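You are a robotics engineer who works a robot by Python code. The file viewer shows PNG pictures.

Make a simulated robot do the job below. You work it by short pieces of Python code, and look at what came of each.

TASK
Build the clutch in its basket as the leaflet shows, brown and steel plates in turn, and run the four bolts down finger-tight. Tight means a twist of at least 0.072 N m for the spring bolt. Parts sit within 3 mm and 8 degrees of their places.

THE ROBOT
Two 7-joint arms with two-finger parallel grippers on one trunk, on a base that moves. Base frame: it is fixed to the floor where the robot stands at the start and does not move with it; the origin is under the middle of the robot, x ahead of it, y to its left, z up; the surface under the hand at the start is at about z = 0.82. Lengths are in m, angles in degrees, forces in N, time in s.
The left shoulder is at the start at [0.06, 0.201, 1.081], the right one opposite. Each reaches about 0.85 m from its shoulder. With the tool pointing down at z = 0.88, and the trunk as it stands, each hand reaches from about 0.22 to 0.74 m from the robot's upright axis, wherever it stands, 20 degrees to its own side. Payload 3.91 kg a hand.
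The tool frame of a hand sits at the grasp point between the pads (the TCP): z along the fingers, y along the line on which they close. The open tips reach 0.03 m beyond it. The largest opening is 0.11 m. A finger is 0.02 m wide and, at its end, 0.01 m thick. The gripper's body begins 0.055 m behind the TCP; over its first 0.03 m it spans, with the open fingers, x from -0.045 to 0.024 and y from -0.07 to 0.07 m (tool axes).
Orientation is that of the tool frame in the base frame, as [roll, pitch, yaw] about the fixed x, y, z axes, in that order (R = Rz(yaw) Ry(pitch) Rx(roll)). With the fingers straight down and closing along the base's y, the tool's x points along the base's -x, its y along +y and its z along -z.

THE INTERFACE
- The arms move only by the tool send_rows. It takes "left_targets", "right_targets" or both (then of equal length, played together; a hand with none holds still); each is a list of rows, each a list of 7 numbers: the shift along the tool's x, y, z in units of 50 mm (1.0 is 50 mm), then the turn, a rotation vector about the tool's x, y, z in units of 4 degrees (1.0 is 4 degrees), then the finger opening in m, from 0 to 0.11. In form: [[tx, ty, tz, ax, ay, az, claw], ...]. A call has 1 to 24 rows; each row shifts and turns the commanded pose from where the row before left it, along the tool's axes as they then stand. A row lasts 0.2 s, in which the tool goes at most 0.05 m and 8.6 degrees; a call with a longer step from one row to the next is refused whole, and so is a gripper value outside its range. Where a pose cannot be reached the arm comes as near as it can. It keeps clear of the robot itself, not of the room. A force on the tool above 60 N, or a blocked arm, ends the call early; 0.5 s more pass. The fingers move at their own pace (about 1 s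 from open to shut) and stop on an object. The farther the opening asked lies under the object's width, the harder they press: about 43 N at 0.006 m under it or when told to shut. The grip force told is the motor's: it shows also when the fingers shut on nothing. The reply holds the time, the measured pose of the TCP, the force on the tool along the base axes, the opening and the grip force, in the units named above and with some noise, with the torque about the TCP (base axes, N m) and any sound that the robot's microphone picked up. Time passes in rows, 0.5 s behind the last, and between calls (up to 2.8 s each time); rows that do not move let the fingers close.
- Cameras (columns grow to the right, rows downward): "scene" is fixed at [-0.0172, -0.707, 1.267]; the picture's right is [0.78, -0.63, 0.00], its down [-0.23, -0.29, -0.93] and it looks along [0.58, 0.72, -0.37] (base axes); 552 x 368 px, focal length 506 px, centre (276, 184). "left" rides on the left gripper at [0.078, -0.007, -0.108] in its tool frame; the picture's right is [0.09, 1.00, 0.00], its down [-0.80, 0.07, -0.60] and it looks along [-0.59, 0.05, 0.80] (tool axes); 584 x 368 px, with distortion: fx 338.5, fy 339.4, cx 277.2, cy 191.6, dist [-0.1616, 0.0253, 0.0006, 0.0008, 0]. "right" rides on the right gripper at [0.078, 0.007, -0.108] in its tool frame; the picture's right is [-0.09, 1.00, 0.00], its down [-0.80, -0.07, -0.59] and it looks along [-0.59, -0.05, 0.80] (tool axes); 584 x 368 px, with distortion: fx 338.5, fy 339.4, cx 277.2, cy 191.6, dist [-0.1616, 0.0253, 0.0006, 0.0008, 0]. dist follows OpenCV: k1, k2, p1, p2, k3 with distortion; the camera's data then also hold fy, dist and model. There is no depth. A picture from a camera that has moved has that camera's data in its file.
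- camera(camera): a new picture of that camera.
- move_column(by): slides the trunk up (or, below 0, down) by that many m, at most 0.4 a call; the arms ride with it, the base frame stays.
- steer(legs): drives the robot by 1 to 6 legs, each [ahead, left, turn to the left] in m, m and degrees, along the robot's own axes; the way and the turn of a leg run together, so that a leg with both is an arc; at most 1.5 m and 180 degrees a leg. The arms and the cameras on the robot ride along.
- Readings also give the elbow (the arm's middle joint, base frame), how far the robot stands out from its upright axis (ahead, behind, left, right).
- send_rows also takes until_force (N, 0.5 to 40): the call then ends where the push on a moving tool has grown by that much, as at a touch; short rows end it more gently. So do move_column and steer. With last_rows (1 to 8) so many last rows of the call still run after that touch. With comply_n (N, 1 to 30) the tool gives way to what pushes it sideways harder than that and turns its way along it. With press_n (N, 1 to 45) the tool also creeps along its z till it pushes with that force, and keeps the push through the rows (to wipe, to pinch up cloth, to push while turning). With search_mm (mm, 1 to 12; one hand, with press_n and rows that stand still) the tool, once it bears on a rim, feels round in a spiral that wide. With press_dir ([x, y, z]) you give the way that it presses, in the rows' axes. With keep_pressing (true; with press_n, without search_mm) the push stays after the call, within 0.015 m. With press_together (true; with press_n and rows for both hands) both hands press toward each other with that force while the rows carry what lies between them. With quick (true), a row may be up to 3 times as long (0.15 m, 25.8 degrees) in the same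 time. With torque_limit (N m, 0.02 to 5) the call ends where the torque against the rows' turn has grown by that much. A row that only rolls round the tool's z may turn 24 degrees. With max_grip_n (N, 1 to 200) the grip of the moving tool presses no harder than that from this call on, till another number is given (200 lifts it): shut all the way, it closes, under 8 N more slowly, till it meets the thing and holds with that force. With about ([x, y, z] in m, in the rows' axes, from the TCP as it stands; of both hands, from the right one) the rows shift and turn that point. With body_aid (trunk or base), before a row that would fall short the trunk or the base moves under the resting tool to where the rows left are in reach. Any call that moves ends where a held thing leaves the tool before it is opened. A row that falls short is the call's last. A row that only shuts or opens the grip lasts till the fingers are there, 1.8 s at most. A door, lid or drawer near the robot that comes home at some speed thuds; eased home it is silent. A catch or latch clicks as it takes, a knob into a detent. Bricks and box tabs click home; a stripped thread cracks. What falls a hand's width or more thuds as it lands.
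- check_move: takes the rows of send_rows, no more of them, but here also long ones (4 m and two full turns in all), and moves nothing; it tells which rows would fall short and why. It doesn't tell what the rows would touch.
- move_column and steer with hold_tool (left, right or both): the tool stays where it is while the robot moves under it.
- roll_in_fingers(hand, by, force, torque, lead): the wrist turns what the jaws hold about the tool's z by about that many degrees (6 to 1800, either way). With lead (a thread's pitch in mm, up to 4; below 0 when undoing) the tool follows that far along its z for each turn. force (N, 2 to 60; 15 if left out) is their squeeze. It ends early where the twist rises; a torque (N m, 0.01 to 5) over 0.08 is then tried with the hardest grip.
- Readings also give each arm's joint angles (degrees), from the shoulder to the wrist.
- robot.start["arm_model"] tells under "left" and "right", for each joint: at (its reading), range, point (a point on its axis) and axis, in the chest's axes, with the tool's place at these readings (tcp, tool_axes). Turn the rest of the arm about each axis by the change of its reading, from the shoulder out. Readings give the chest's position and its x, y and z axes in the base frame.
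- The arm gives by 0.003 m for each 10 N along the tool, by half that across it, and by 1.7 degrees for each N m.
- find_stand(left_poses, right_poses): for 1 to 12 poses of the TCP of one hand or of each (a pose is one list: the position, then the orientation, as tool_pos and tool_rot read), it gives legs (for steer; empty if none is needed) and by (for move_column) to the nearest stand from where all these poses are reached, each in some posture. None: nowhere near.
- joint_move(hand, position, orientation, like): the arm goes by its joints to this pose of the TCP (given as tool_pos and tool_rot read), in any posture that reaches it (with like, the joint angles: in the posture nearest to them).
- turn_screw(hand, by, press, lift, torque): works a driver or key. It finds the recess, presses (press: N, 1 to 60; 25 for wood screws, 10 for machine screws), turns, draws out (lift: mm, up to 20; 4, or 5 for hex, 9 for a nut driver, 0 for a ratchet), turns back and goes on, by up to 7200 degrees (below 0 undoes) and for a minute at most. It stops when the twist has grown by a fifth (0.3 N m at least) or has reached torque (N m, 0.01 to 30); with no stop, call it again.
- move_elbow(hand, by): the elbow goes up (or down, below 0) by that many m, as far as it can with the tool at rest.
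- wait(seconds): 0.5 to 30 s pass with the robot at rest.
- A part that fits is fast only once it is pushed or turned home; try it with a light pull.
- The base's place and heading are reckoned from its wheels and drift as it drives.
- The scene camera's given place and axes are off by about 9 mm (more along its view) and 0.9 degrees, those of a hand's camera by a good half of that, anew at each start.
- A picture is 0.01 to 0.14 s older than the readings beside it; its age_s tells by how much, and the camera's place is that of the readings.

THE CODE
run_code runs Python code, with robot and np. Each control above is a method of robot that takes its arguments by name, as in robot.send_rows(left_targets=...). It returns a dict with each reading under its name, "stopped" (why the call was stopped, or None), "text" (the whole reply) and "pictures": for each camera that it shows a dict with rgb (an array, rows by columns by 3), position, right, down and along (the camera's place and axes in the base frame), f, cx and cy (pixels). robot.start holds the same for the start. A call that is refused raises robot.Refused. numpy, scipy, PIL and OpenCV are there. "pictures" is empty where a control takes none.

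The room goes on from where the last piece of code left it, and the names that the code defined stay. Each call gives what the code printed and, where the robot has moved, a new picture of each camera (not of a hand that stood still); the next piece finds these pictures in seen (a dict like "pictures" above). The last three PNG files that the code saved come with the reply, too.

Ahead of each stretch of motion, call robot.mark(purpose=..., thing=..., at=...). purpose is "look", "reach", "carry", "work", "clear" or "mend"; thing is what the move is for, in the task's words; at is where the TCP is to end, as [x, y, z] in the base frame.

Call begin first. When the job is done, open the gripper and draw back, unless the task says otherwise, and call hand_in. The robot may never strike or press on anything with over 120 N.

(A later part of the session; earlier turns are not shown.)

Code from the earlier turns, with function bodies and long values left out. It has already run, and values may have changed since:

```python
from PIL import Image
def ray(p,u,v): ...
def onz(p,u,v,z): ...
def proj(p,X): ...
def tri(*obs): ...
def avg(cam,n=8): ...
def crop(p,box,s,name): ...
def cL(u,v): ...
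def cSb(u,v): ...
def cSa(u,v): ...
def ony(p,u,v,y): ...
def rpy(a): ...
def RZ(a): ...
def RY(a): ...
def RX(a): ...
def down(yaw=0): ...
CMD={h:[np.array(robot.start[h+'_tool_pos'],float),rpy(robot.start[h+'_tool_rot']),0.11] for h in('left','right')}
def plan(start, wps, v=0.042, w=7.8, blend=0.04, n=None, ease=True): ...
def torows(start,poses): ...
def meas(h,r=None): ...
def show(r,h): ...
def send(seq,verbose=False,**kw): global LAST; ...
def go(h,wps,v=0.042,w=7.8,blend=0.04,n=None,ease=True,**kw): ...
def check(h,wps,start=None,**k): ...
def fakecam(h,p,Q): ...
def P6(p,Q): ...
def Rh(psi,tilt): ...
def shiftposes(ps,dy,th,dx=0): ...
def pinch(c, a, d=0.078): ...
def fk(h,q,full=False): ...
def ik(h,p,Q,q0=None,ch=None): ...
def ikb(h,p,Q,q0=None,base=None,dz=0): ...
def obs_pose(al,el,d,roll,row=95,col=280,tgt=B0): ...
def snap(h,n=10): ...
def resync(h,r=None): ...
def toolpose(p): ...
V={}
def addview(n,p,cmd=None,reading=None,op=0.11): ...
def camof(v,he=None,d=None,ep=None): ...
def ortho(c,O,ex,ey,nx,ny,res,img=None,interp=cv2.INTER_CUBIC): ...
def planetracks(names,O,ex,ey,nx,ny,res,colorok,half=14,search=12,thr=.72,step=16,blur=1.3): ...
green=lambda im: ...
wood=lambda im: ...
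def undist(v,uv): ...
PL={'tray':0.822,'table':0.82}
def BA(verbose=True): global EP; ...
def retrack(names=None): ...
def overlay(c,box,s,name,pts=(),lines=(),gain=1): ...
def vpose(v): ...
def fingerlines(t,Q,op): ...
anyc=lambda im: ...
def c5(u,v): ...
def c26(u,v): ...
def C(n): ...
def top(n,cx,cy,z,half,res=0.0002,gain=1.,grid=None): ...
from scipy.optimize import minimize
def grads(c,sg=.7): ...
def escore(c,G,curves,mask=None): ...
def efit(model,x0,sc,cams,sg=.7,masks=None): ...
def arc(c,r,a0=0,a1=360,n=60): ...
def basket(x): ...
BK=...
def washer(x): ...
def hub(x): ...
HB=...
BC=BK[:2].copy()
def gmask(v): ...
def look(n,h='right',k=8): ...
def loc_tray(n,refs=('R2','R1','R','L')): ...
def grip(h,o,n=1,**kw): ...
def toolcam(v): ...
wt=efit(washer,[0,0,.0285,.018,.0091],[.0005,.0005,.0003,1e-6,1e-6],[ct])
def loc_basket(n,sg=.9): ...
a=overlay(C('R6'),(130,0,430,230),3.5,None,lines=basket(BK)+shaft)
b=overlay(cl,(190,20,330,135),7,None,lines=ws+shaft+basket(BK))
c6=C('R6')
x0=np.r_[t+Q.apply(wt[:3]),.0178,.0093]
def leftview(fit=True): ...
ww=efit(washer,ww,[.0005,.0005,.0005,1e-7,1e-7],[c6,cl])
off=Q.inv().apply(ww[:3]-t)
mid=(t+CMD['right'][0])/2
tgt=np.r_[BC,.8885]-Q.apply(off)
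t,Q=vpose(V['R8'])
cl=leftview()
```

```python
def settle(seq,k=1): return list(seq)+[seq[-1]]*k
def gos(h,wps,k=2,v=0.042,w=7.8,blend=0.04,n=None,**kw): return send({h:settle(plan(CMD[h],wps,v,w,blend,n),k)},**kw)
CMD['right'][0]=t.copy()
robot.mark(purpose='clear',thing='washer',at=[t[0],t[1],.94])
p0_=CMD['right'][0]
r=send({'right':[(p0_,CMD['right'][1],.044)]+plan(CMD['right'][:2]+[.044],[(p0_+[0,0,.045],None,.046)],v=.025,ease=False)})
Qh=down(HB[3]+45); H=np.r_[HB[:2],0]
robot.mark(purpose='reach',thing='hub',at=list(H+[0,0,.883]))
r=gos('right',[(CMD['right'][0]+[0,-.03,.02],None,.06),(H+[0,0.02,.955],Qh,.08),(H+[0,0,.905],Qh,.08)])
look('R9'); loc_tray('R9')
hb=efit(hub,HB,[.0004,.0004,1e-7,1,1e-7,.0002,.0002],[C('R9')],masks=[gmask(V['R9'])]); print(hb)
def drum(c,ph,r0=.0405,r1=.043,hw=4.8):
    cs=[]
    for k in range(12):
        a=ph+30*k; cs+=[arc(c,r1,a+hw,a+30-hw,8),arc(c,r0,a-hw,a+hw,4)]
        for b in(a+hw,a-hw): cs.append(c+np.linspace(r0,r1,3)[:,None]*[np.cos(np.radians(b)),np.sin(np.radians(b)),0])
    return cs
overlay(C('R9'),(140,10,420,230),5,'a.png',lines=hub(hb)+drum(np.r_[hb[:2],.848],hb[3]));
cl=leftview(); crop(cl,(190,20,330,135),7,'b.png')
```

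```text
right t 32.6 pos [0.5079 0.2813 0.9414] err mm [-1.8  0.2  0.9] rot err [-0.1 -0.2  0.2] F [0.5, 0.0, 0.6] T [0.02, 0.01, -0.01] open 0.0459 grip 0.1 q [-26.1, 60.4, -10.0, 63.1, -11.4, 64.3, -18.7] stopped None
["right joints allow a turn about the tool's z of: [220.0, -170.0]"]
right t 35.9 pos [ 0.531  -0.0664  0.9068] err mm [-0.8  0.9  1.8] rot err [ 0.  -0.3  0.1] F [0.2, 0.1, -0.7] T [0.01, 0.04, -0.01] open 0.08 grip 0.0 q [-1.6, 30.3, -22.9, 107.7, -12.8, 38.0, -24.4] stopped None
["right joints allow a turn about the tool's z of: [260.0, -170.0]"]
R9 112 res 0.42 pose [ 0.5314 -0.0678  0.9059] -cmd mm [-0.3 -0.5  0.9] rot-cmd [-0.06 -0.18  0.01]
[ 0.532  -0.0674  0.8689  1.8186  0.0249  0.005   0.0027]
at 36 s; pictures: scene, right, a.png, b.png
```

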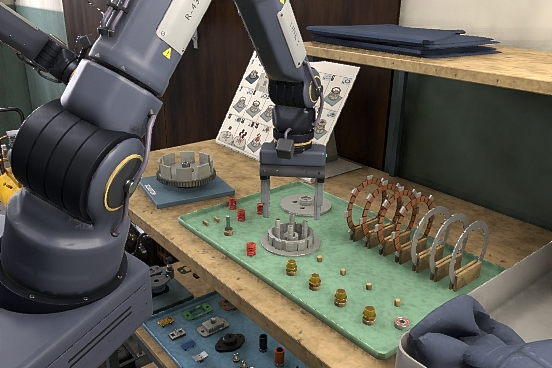

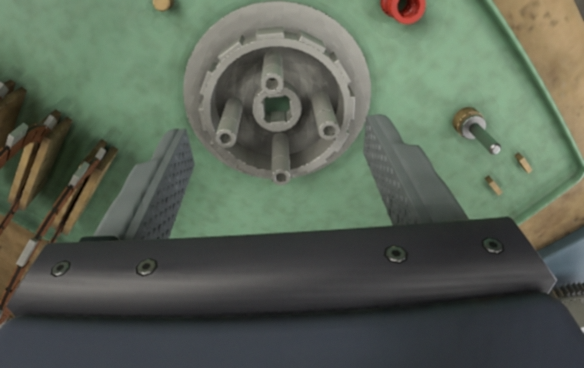

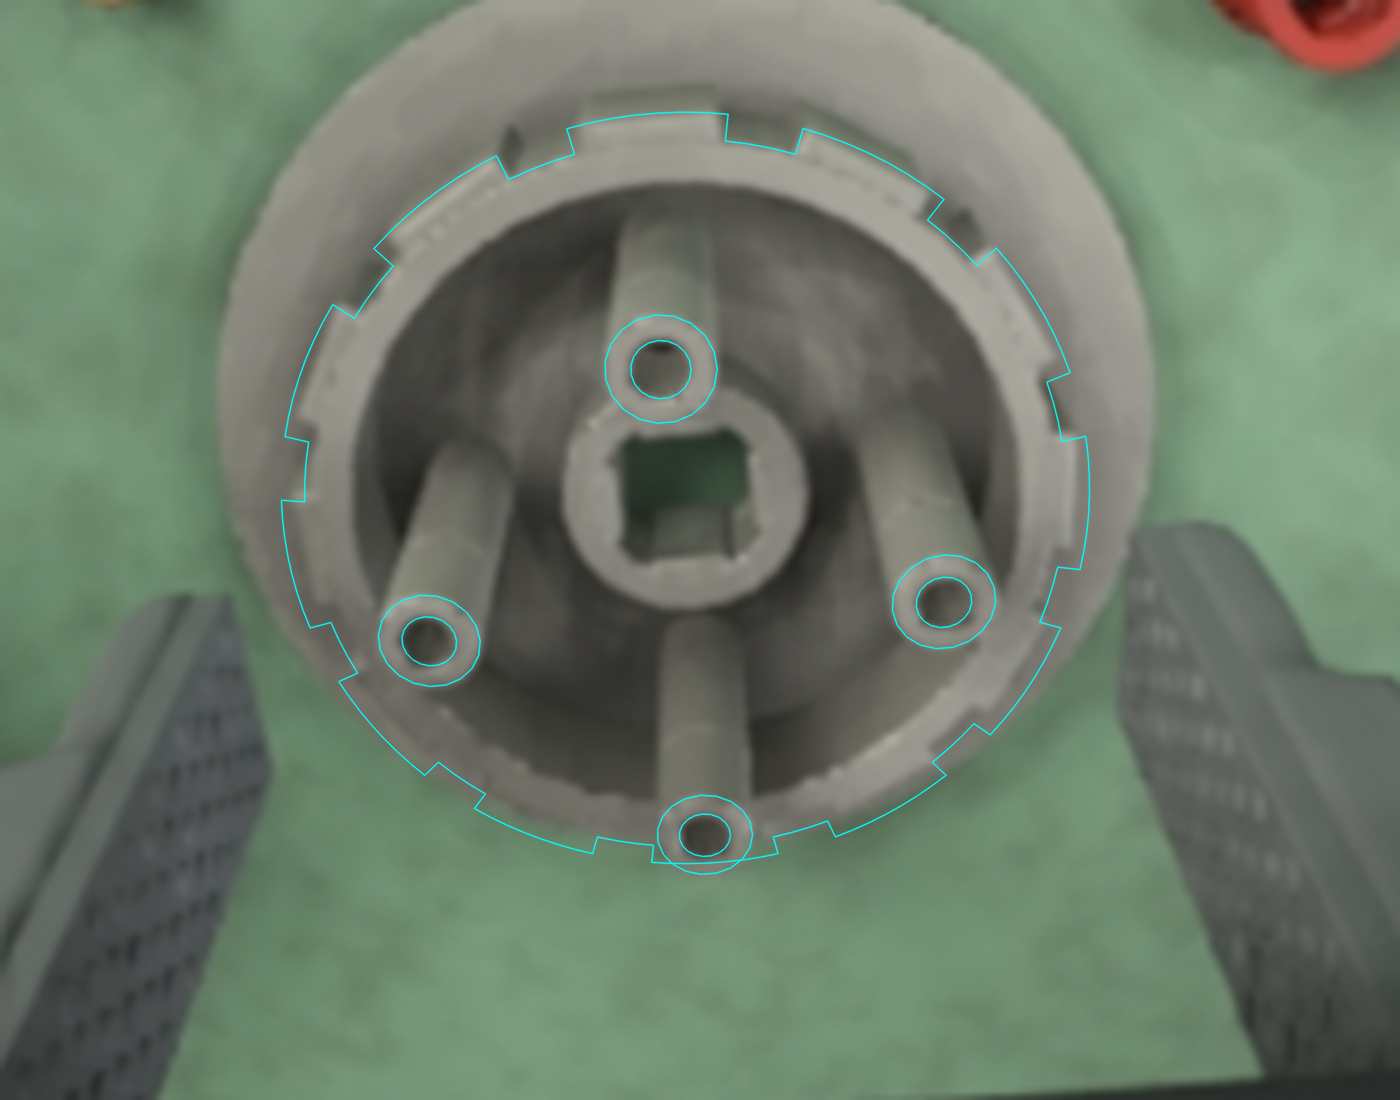

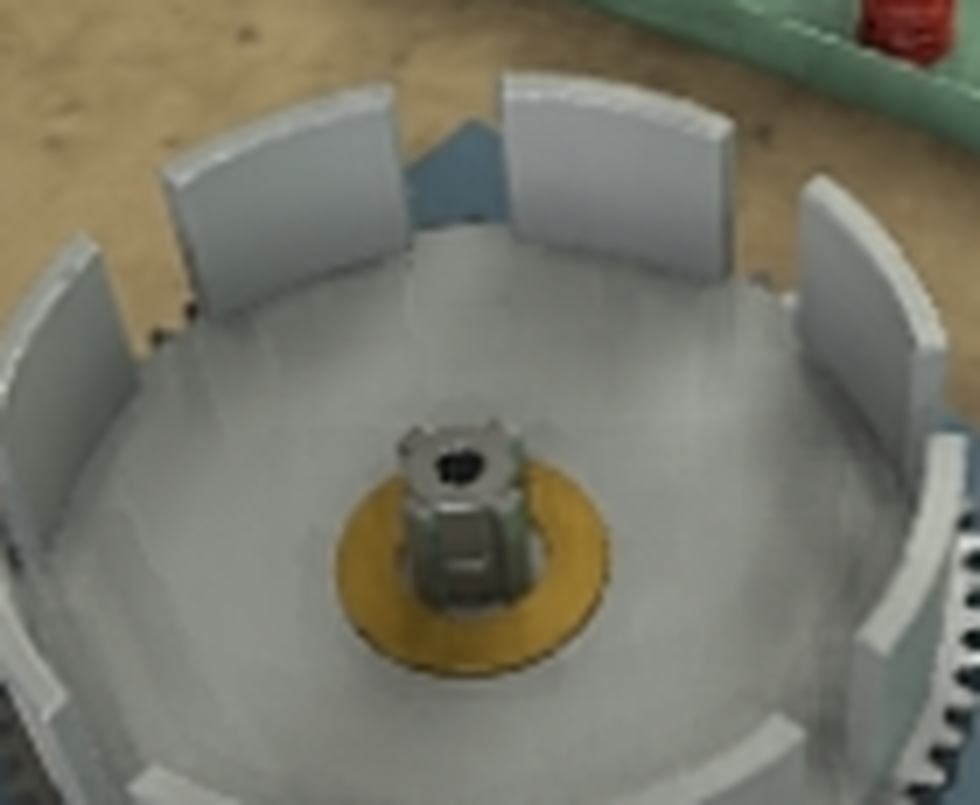

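```python
HB=hb
nm=['L','R1','R2','R9']
DR=efit(lambda x:drum(np.r_[hb[:2],x[0]],hb[3],x[1],x[2],x[3])+[arc(np.r_[hb[:2],x[0]],x[4])],[.846,.04,.0425,5,.036],[.001,.0005,.0005,.5,.0005],[C(n) for n in nm],masks=[gmask(V[n]) for n in nm]); print('drum',DR)
print('flange',efit(lambda x:[arc(np.r_[hb[:2],x[0]],x[1])],[.826,.055],[.001,.0005],[C(n) for n in nm],masks=[gmask(V[n]) for n in nm]))
print('boss',efit(lambda x:[arc(np.r_[hb[:2],x[0]],x[1])],[.841,.013],[.001,.0005],[C(n) for n in nm],masks=[gmask(V[n]) for n in nm]))
t,Q=vpose(V['R9']); CMD['right'][0]=t.copy(); H=np.r_[hb[:2],0]; Qh=down(hb[3]+45-.1)
r=gos('right',[(H+[0,0,.882],Qh,.072)],k=1,v=.012)
r=grip('right',0.0,max_grip_n=40)
look('R10'); loc_tray('R10')
robot.mark(purpose='carry',thing='hub',at=[BC[0],BC[1],.926])
r=gos('right',[(CMD['right'][0]+[0,0,.03],None,0)],k=1,v=.015)
look('R11'); ct=toolcam(V['R11'])
ht=efit(hub,[0,0,.013,45,.0249,.005,.0027],[.0004,.0004,.0004,1,1e-7,1e-7,1e-7],[ct]); print(ht)
overlay(ct,(140,10,420,230),5,'a.png',lines=hub(ht));
```

```text
drum [0.8447 0.0403 0.0421 5.4881 0.0359]
flange [0.8268 0.0548]
boss [0.8389 0.0135]
right t 37.6 pos [ 0.532  -0.0674  0.8808] err mm [ 0.   0.  -1.2] rot err [ 0.  -0.1  0.1] F [0.0, -0.4, 0.3] T [0.02, -0.02, 0.01] open 0.0717 grip 0.0 q [0.4, 33.8, -22.2, 107.8, -12.2, 34.4, -25.1] stopped None
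["right joints allow a turn about the tool's z of: [260.0, -180.0]"]
right t 38.7 pos [ 0.5318 -0.0677  0.8811] err mm [-0.2 -0.3 -0.9] rot err [-0.  -0.   0.1] F [-0.5, 0.8, 1.6] T [0.09, 0.06, 0.0] open 0.0594 grip 43.5 q [0.5, 33.7, -22.1, 107.7, -12.2, 34.5, -25.2] stopped None
["right joints allow a turn about the tool's z of: [260.0, -180.0]"]
R10 95 res 0.55 pose [ 0.5316 -0.0681  0.8816] -cmd mm [-0.3 -0.7 -0.4] rot-cmd [ 0.09 -0.02 -0.08]
right t 40.4 pos [ 0.5331 -0.0673  0.9116] err mm [ 1.1  0.1 -0.4] rot err [-0.1  0.1 -0. ] F [0.2, -0.6, -2.4] T [-0.01, 0.04, -0.03] open 0.0594 grip 43.5 q [-1.5, 29.7, -22.5, 107.3, -12.9, 39.4, -24.6] stopped None
["right joints allow a turn about the tool's z of: [260.0, -170.0]"]
[-0.0006 -0.0001  0.0128 44.6964  0.0249  0.005   0.0027]
at 40 s; pictures: scene, right, a.png
```

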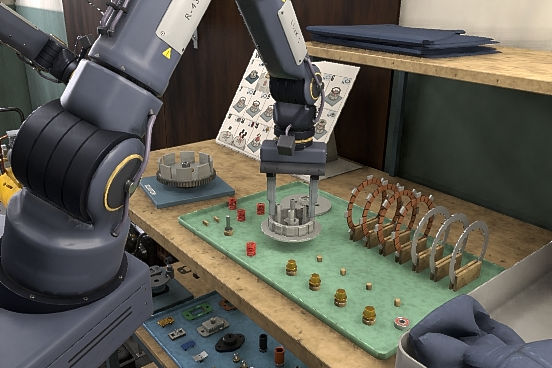

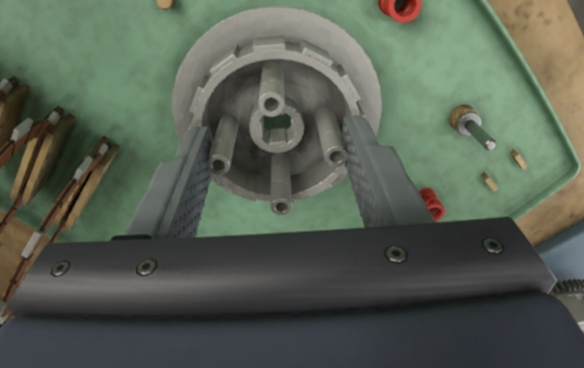

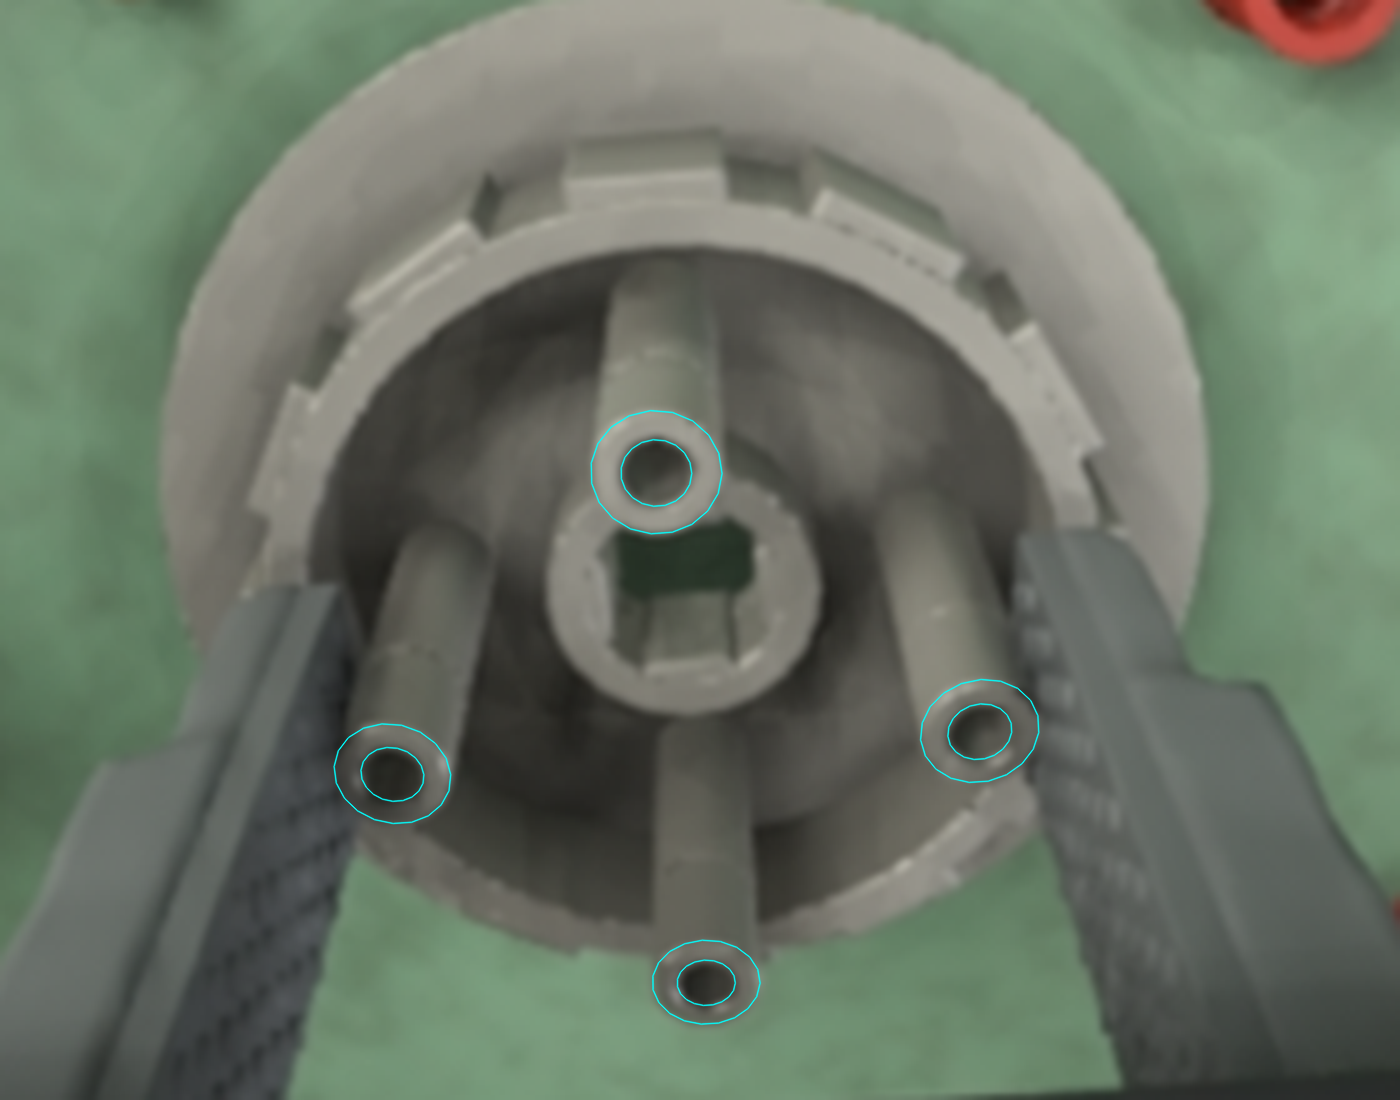

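```python
Qb=down(BK[3]+45-(45-ht[3])); off=np.array([ht[0],ht[1],0]); pb=np.r_[BC,.956]-Qb.apply(off)
r=gos('right',[(CMD['right'][0]+[0,.03,.065],None,0),(pb+[0,-.01,.028],Qb,0),(pb,Qb,0)])
look('R12'); loc_basket('R12'); t,Q=vpose(V['R12']); cl=leftview()
print('hub',t+Q.apply(ht[:3])-np.r_[BC,0])
hw_=efit(hub,np.r_[t+Q.apply(ht[:3]),BK[3],.0249,.005,.0027],[.0004,.0004,.0004,1,1e-7,1e-7,1e-7],[C('R12')]); print(hw_)
fl=[arc(hw_[:3]-[0,0,.0421],.0548)]
overlay(C('R12'),(120,0,440,230),4,'a.png',lines=hub(hw_)+basket(BK)+fl);overlay(cl,(170,10,350,170),6,'b.png',lines=hub(hw_)+basket(BK)+fl);
```

```text
right t 44.1 pos [0.5106 0.2859 0.9579] err mm [0.9 2.  1.9] rot err [ 0.1  0.1 -0. ] F [0.4, 0.2, -1.7] T [0.02, -0.02, 0.01] open 0.0594 grip 43.2 q [-30.0, 60.6, -17.5, 61.0, -3.9, 66.6, 17.5] stopped None
["right joints allow a turn about the tool's z of: [180.0, -210.0]"]
R12 pose [0.5103 0.2851 0.9558] -cmd mm [ 0.5  1.2 -0.2] rot-cmd [ 0.09 -0.03  0.2 ]
hub [0.0005 0.0012 0.943 ]
[ 0.5108  0.2854  0.943  -9.703   0.0249  0.005   0.0027]
at 44 s; pictures: scene, right, a.png, b.png
```

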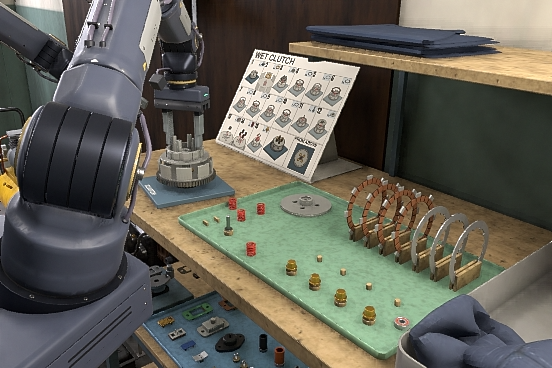

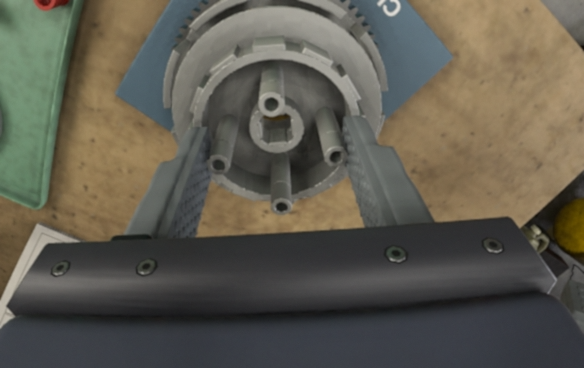

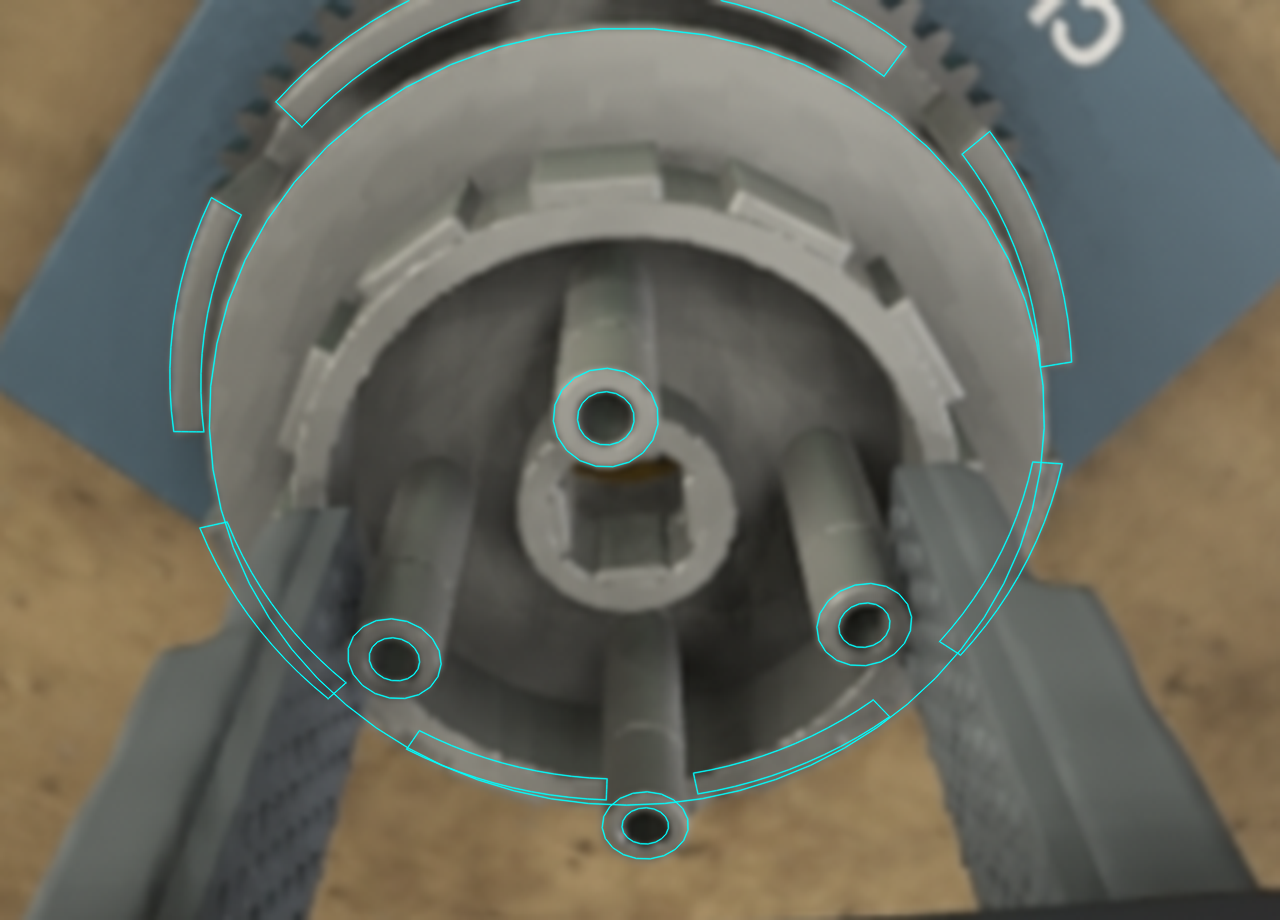

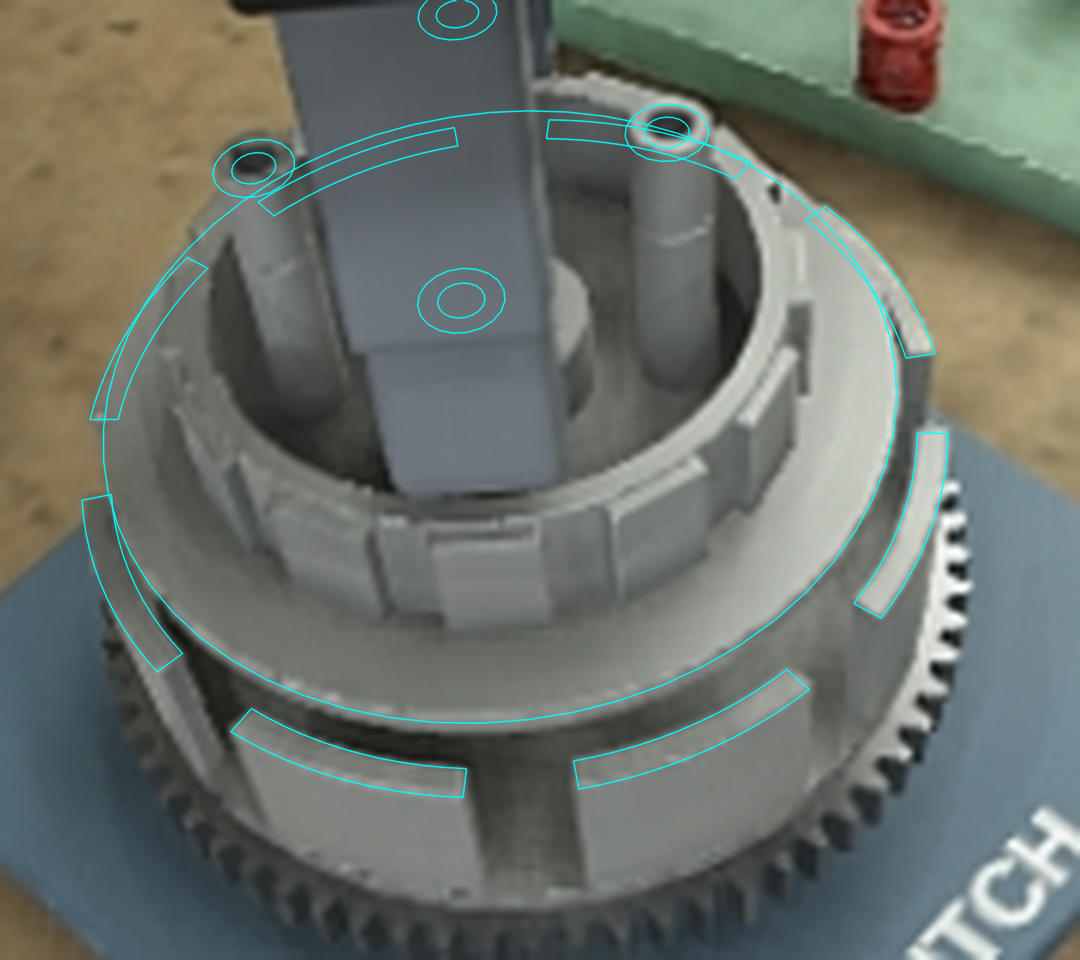

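```python
CMD['right'][0]=t-[0,.0003,0]
pb=np.r_[BC,0]-Q.apply(off)*[1,1,0]
r=go('right',[(pb+[0,0,.952],None,0),(pb+[0,0,.921],None,0)],v=.003,blend=0,ease=False,until_force=5)
look('R13'); loc_basket('R13'); t,Q=vpose(V['R13']); cl=leftview()
print('hub',t+Q.apply(ht[:3])-np.r_[BC,0]); crop(cl,(170,10,350,170),6,'b.png')
```

```text
right t 46.0 pos [0.5093 0.2824 0.9433] err mm [-0.4 -1.5 22.3] rot err [ 0.1  0.1 -0. ] F [-0.6, -0.5, -0.2] T [-0.02, 0.0, 0.03] open 0.0594 grip 42.4 q [-29.7, 61.3, -17.5, 62.2, -4.0, 64.6, 17.5] stopped stopped in row 7 (right hand): the force on the tool changed by as much as was asked; the commanded pose now lies on the row's line, as far along as the tool got
["right joints allow a turn about the tool's z of: [180.0, -210.0]", "stopped in row 7 (right hand): the force on the tool changed by as much as was asked; the commanded pose now lies on the row's line, as far along as the tool got"]
R13 pose [0.5093 0.283  0.9434] -cmd mm [-0.4 -0.9 22.4] rot-cmd [-0.02 -0.09  0.07]
hub [-0.0004 -0.0009  0.9307]
at 46 s; pictures: scene, right, b.png
```

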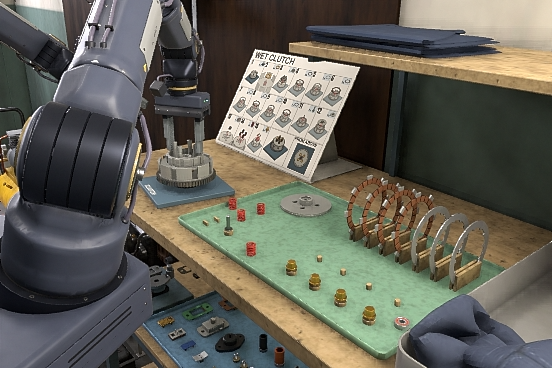

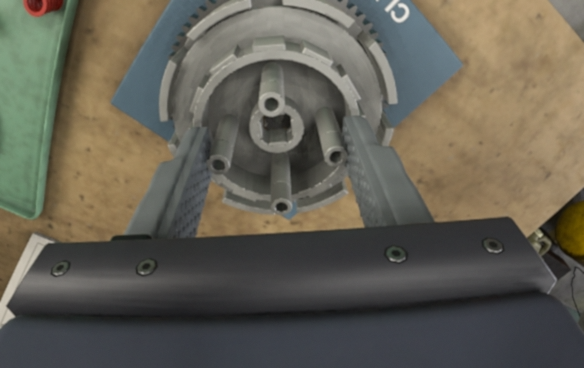

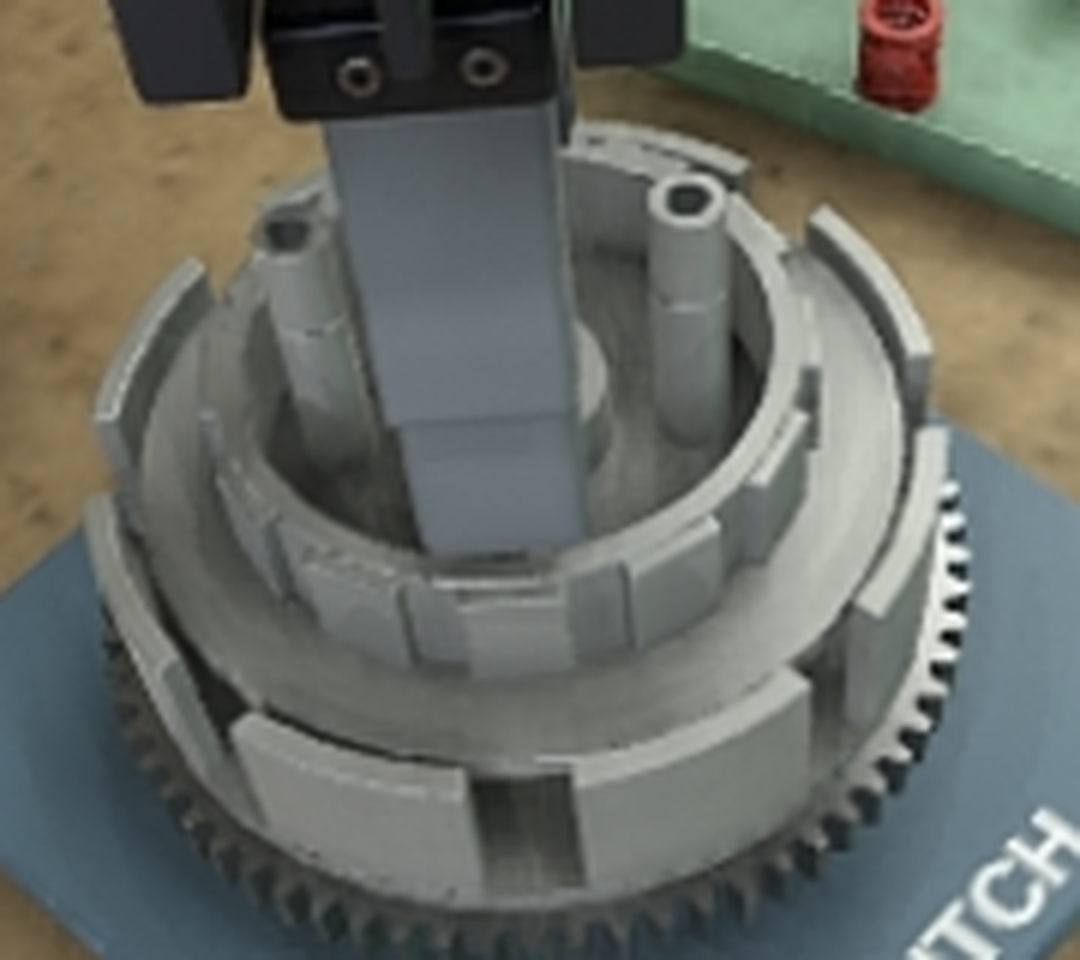

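```python
CMD['right'][0]=t.copy()
r=go('right',[(pb+[0,0,.9437],None,0),(pb+[0,0,.9425],None,0),(pb+[0,0,.921],None,0)],v=.002,blend=0,ease=False,until_force=5)
look('R14'); loc_basket('R14'); t,Q=vpose(V['R14']); cl=leftview()
print('hub',t+Q.apply(ht[:3])-np.r_[BC,0]); crop(cl,(170,10,350,170),6,'b.png')
```

```text
right t 49.0 pos [0.5093 0.2838 0.9259] err mm [-0.4 -0.1  4.9] rot err [ 0.1  0.1 -0. ] F [0.3, -1.2, -0.8] T [-0.05, -0.01, 0.0] open 0.0594 grip 42.7 q [-29.1, 63.0, -17.3, 62.4, -3.9, 62.7, 17.6] stopped stopped in row 12 (right hand): the force on the tool changed by as much as was asked; the commanded pose now lies on the row's line, as far along as the tool got
["right joints allow a turn about the tool's z of: [180.0, -210.0]", "stopped in row 12 (right hand): the force on the tool changed by as much as was asked; the commanded pose now lies on the row's line, as far along as the tool got"]
R14 pose [0.5096 0.2843 0.9256] -cmd mm [-0.2  0.5  4.6] rot-cmd [-0.08 -0.05  0.07]
hub [-0.0001  0.0004  0.9128]
at 49 s; pictures: scene, right, b.png
```

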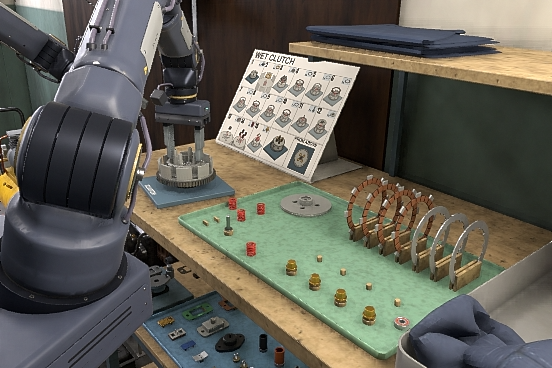

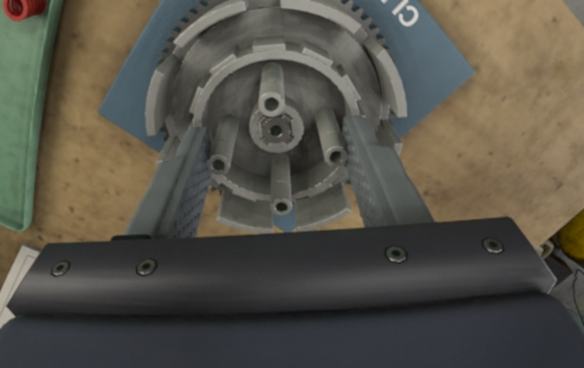

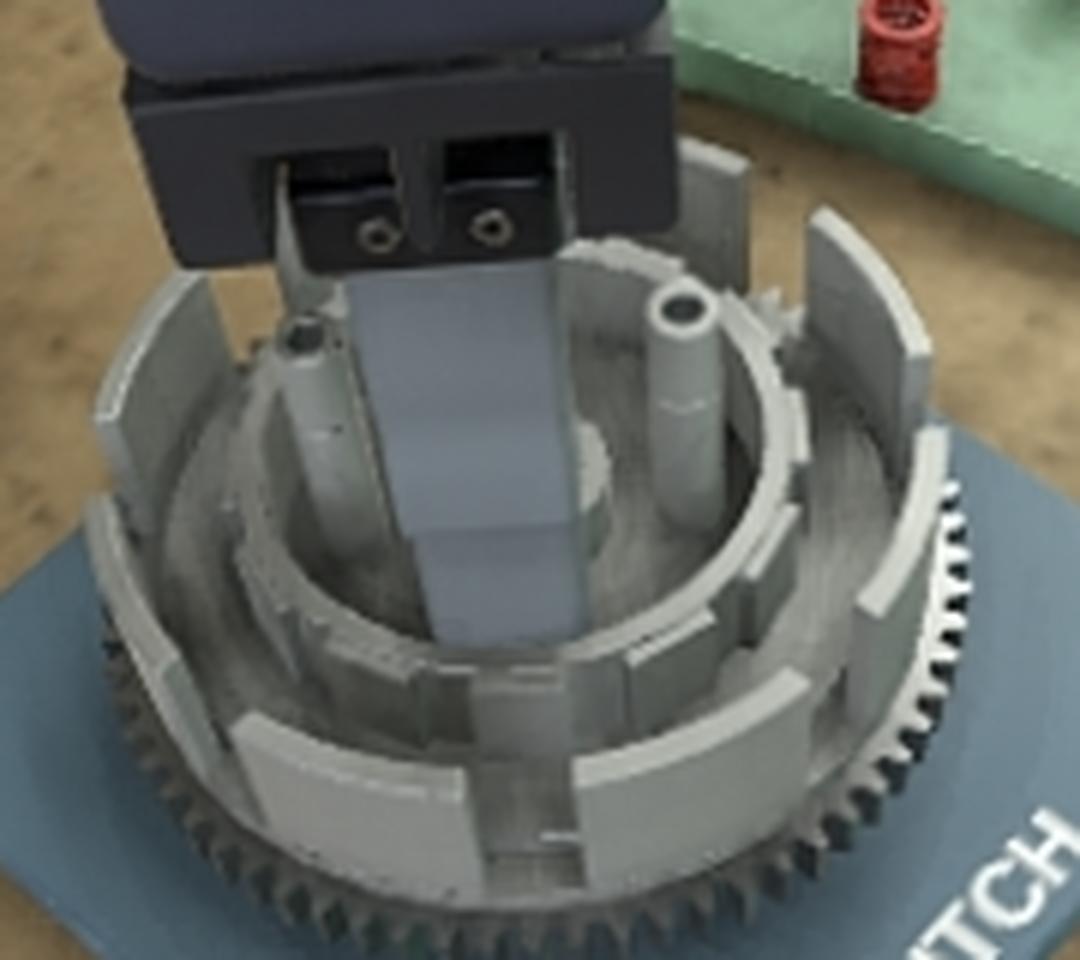

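```python
CMD['right'][0]=np.r_[(t[:2]+pb[:2])/2,t[2]]
def ringframe(x):  # centre, yaw(deg), lean(deg), phase
    return np.array(x[:3]), RZ(x[3])*RX(x[4])*RX(90)*RZ(x[5])
def ring2d(kind,g):
    ro,ri,rt,hw=g[:4]; cs=[]
    if kind=='f':
        cs.append(arc([0,0,0],ri,n=90)); ha=np.degrees(np.arcsin(hw/ro)); x0=np.sqrt(ro*ro-hw*hw)
        for k in range(8):
            a=45*k; cs.append(arc([0,0,0],ro,a+ha,a+45-ha,9))
            for seg,n in((([x0,hw,0],[rt,hw,0]),5),(([rt,hw,0],[rt,-hw,0]),6),(([rt,-hw,0],[x0,-hw,0]),5)): cs.append(RZ(a).apply(np.linspace(*seg,n)))
    else:
        cs.append(arc([0,0,0],ro,n=100)); ha=np.degrees(np.arcsin(hw/ri)); x0=np.sqrt(ri*ri-hw*hw)
        for k in range(12):
            a=30*k; cs.append(arc([0,0,0],ri,a+ha,a+30-ha,6))
            for seg,n in((([x0,hw,0],[rt,hw,0]),4),(([rt,hw,0],[rt,-hw,0]),4),(([rt,-hw,0],[x0,-hw,0]),4)): cs.append(RZ(a).apply(np.linspace(*seg,n)))
    return cs
GF=[.055,.044,.061,.006]; GS=[.055,.044,.041,.0025]
def ring(kind,x,g=None,dz=0):
    c,Q=ringframe(x); return [c+Q.apply(a+[0,0,dz]) for a in ring2d(kind,g or(GF if kind=='f' else GS))]
cS=C('S')
rk=[onz(cS,*cSa(*a),PL['tray']) for a in [(960,1050),(1160,935),(805,972),(660,900),(522,832),(395,770),(272,708),(153,652)]]; print(np.array(rk))
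RK=[np.array([.660,rk[7][1]+.0055+.0009-.035*i,.880,1.4,0,22.5]) for i in range(7)]
for i in range(7): RK[i][0]=rk[7][0]+.035+.0009*i
ls=sum([ring('f' if i<4 else 's',RK[i]) for i in range(7)],[])
overlay(cS,(335,160,495,300),8,'a.png',lines=ls); overlay(C('R1'),(0,50,200,190),7,'b.png',lines=ls);
```

```text
[[ 0.6357 -0.3456  0.8232]
 [ 0.7061 -0.346   0.8232]
 [ 0.6351 -0.3102  0.8232]
 [ 0.6342 -0.2752  0.8232]
 [ 0.6331 -0.24    0.8232]
 [ 0.6319 -0.2058  0.8232]
 [ 0.6313 -0.1703  0.8232]
 [ 0.6293 -0.1353  0.8232]]
at 49 s; pictures: a.png, b.png
```

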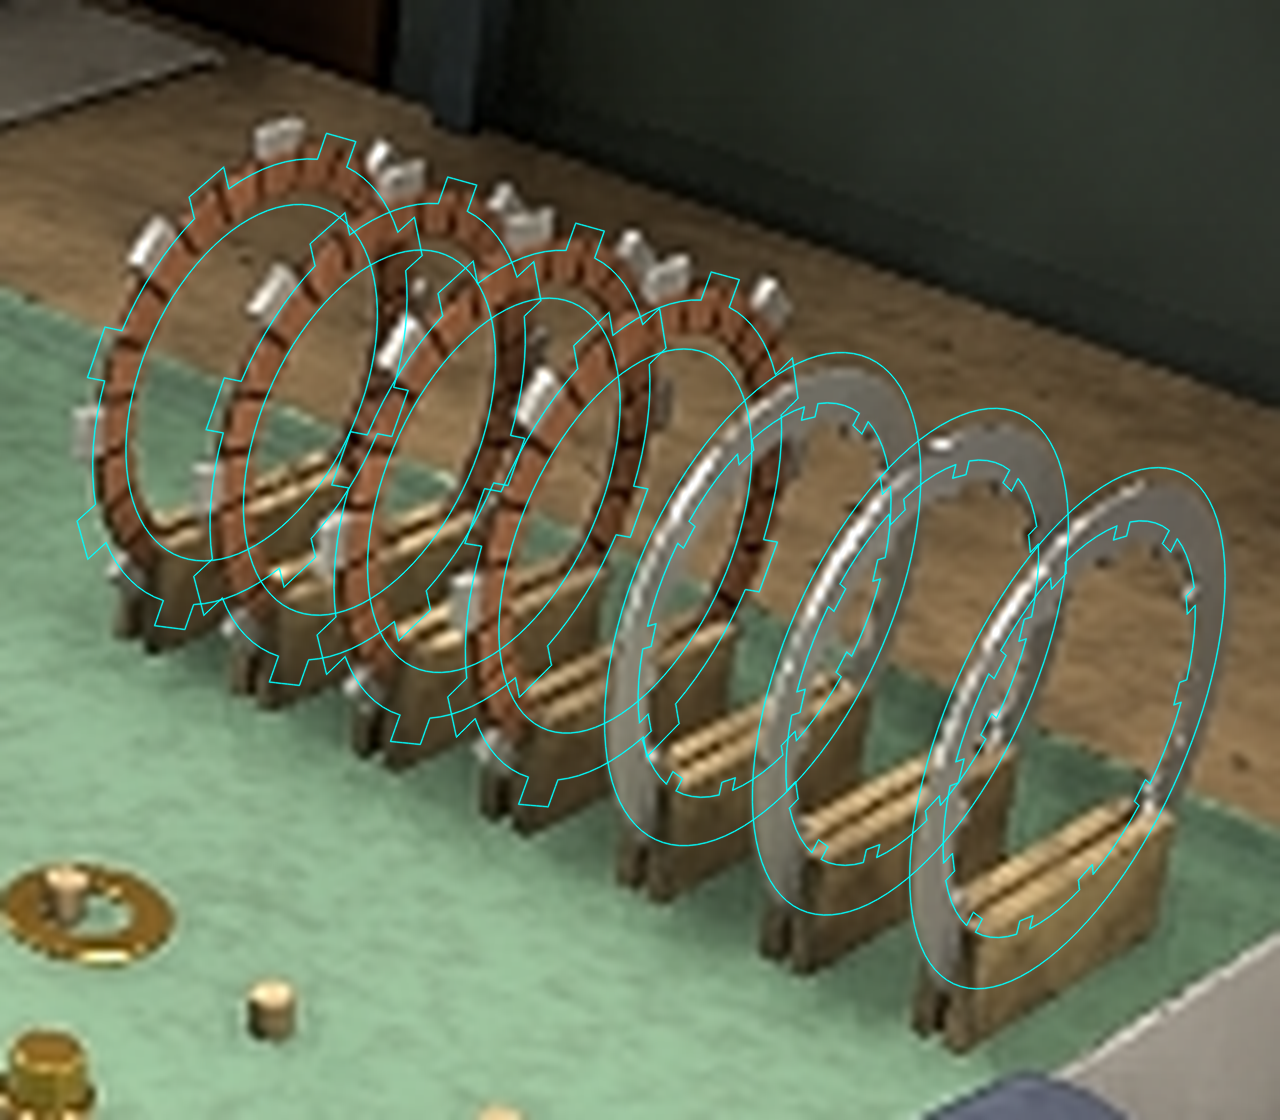

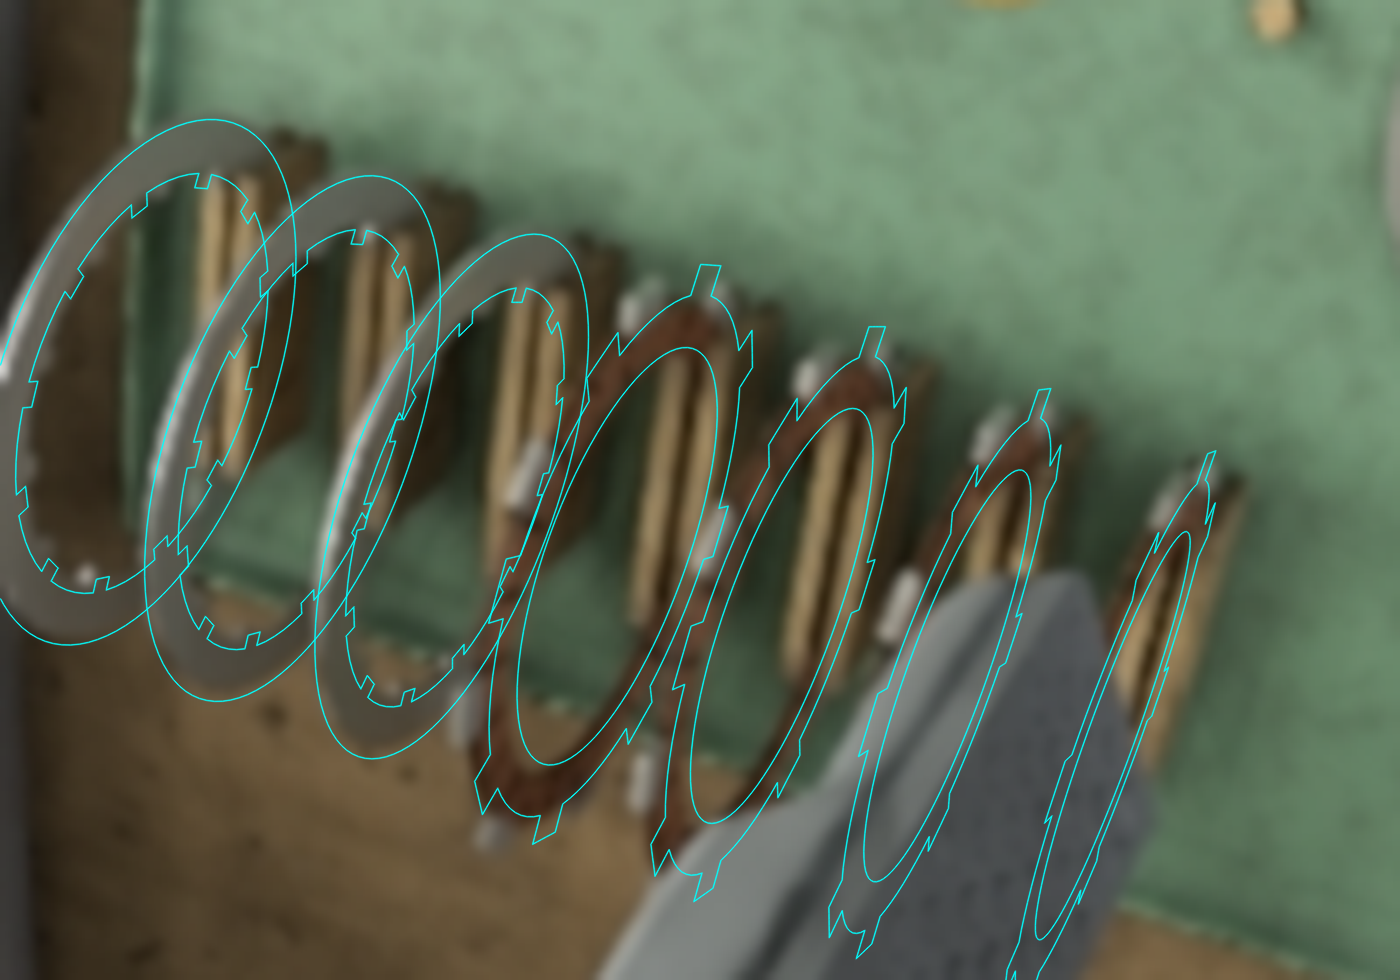

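```python
cs3=[C('S'),C('R1'),C('R')]; ms3=[None,gmask(V['R1']),gmask(V['R'])]
for i in range(7): RK[i][2]=.884 if i<4 else .877; RK[i][5]=0
def allf(x): return sum([ring('f',RK[i]+[x[0],x[1],x[2],0,0,0],list(x[3:7])) for i in range(4)],[])
x=efit(allf,[0,0,0,.054,.044,.061,.006],[.0007]*7,cs3,masks=ms3); print(x); GF=list(x[3:7])
for i in range(4): RK[i][:3]+=x[:3]
def alls(x): return sum([ring('s',RK[i]+[x[0],x[1],x[2],0,0,x[7]],list(x[3:7])) for i in range(4,7)],[])
for ph in(0,15):
    x=efit(alls,[0,0,0,.054,.044,.041,.0025,ph],[.0007]*6+[.0003,2],cs3,masks=ms3); print(x,sum(escore(c,grads(c),alls(x),m) for c,m in zip(cs3,ms3)))
    if ph==0: xs=x
GS=list(xs[3:7])
for i in range(4,7): RK[i]+=[*xs[:3],0,0,xs[7]]
for i in range(7):
    k='f' if i<4 else 's'
    x=efit(lambda x:ring(k,RK[i]+[x[0],x[1],0,0,x[2],x[3]]),[0,0,0,0],[.0005,.0005,.7,1],cs3,masks=ms3); RK[i]=RK[i]+[x[0],x[1],0,0,x[2],x[3]]; print(i,RK[i])
ls=sum([ring('f' if i<4 else 's',RK[i]) for i in range(7)],[])
overlay(cS,(335,160,495,300),8,'a.png',lines=ls); overlay(C('R1'),(0,50,200,190),7,'b.png',lines=ls);
```

```text
[ 0.     -0.0002  0.0003  0.0562  0.0422  0.061   0.0063]
[-0.0005 -0.0009  0.0007  0.0557  0.0403  0.0394  0.0012  4.4885] 9714.313436193186
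[-0.0012 -0.0013  0.0013  0.0549  0.04    0.0412  0.0046 14.4278] 9603.450371663599
0 [ 0.6645 -0.1289  0.8843  1.4    -1.0544 -0.1574]
1 [ 0.6653 -0.1639  0.8843  1.4     0.1945  0.0342]
2 [ 0.6662 -0.1993  0.8843  1.4    -0.574  -0.3799]
3 [ 0.6672 -0.2339  0.8843  1.4     0.2303 -0.1737]
4 [ 0.6672 -0.2697  0.8777  1.4     0.4107  3.9523]
5 [ 0.6683 -0.3047  0.8777  1.4     0.456   4.6798]
6 [ 0.6692 -0.3406  0.8777  1.4    -0.4313  6.049 ]
at 49 s; pictures: a.png, b.png
```

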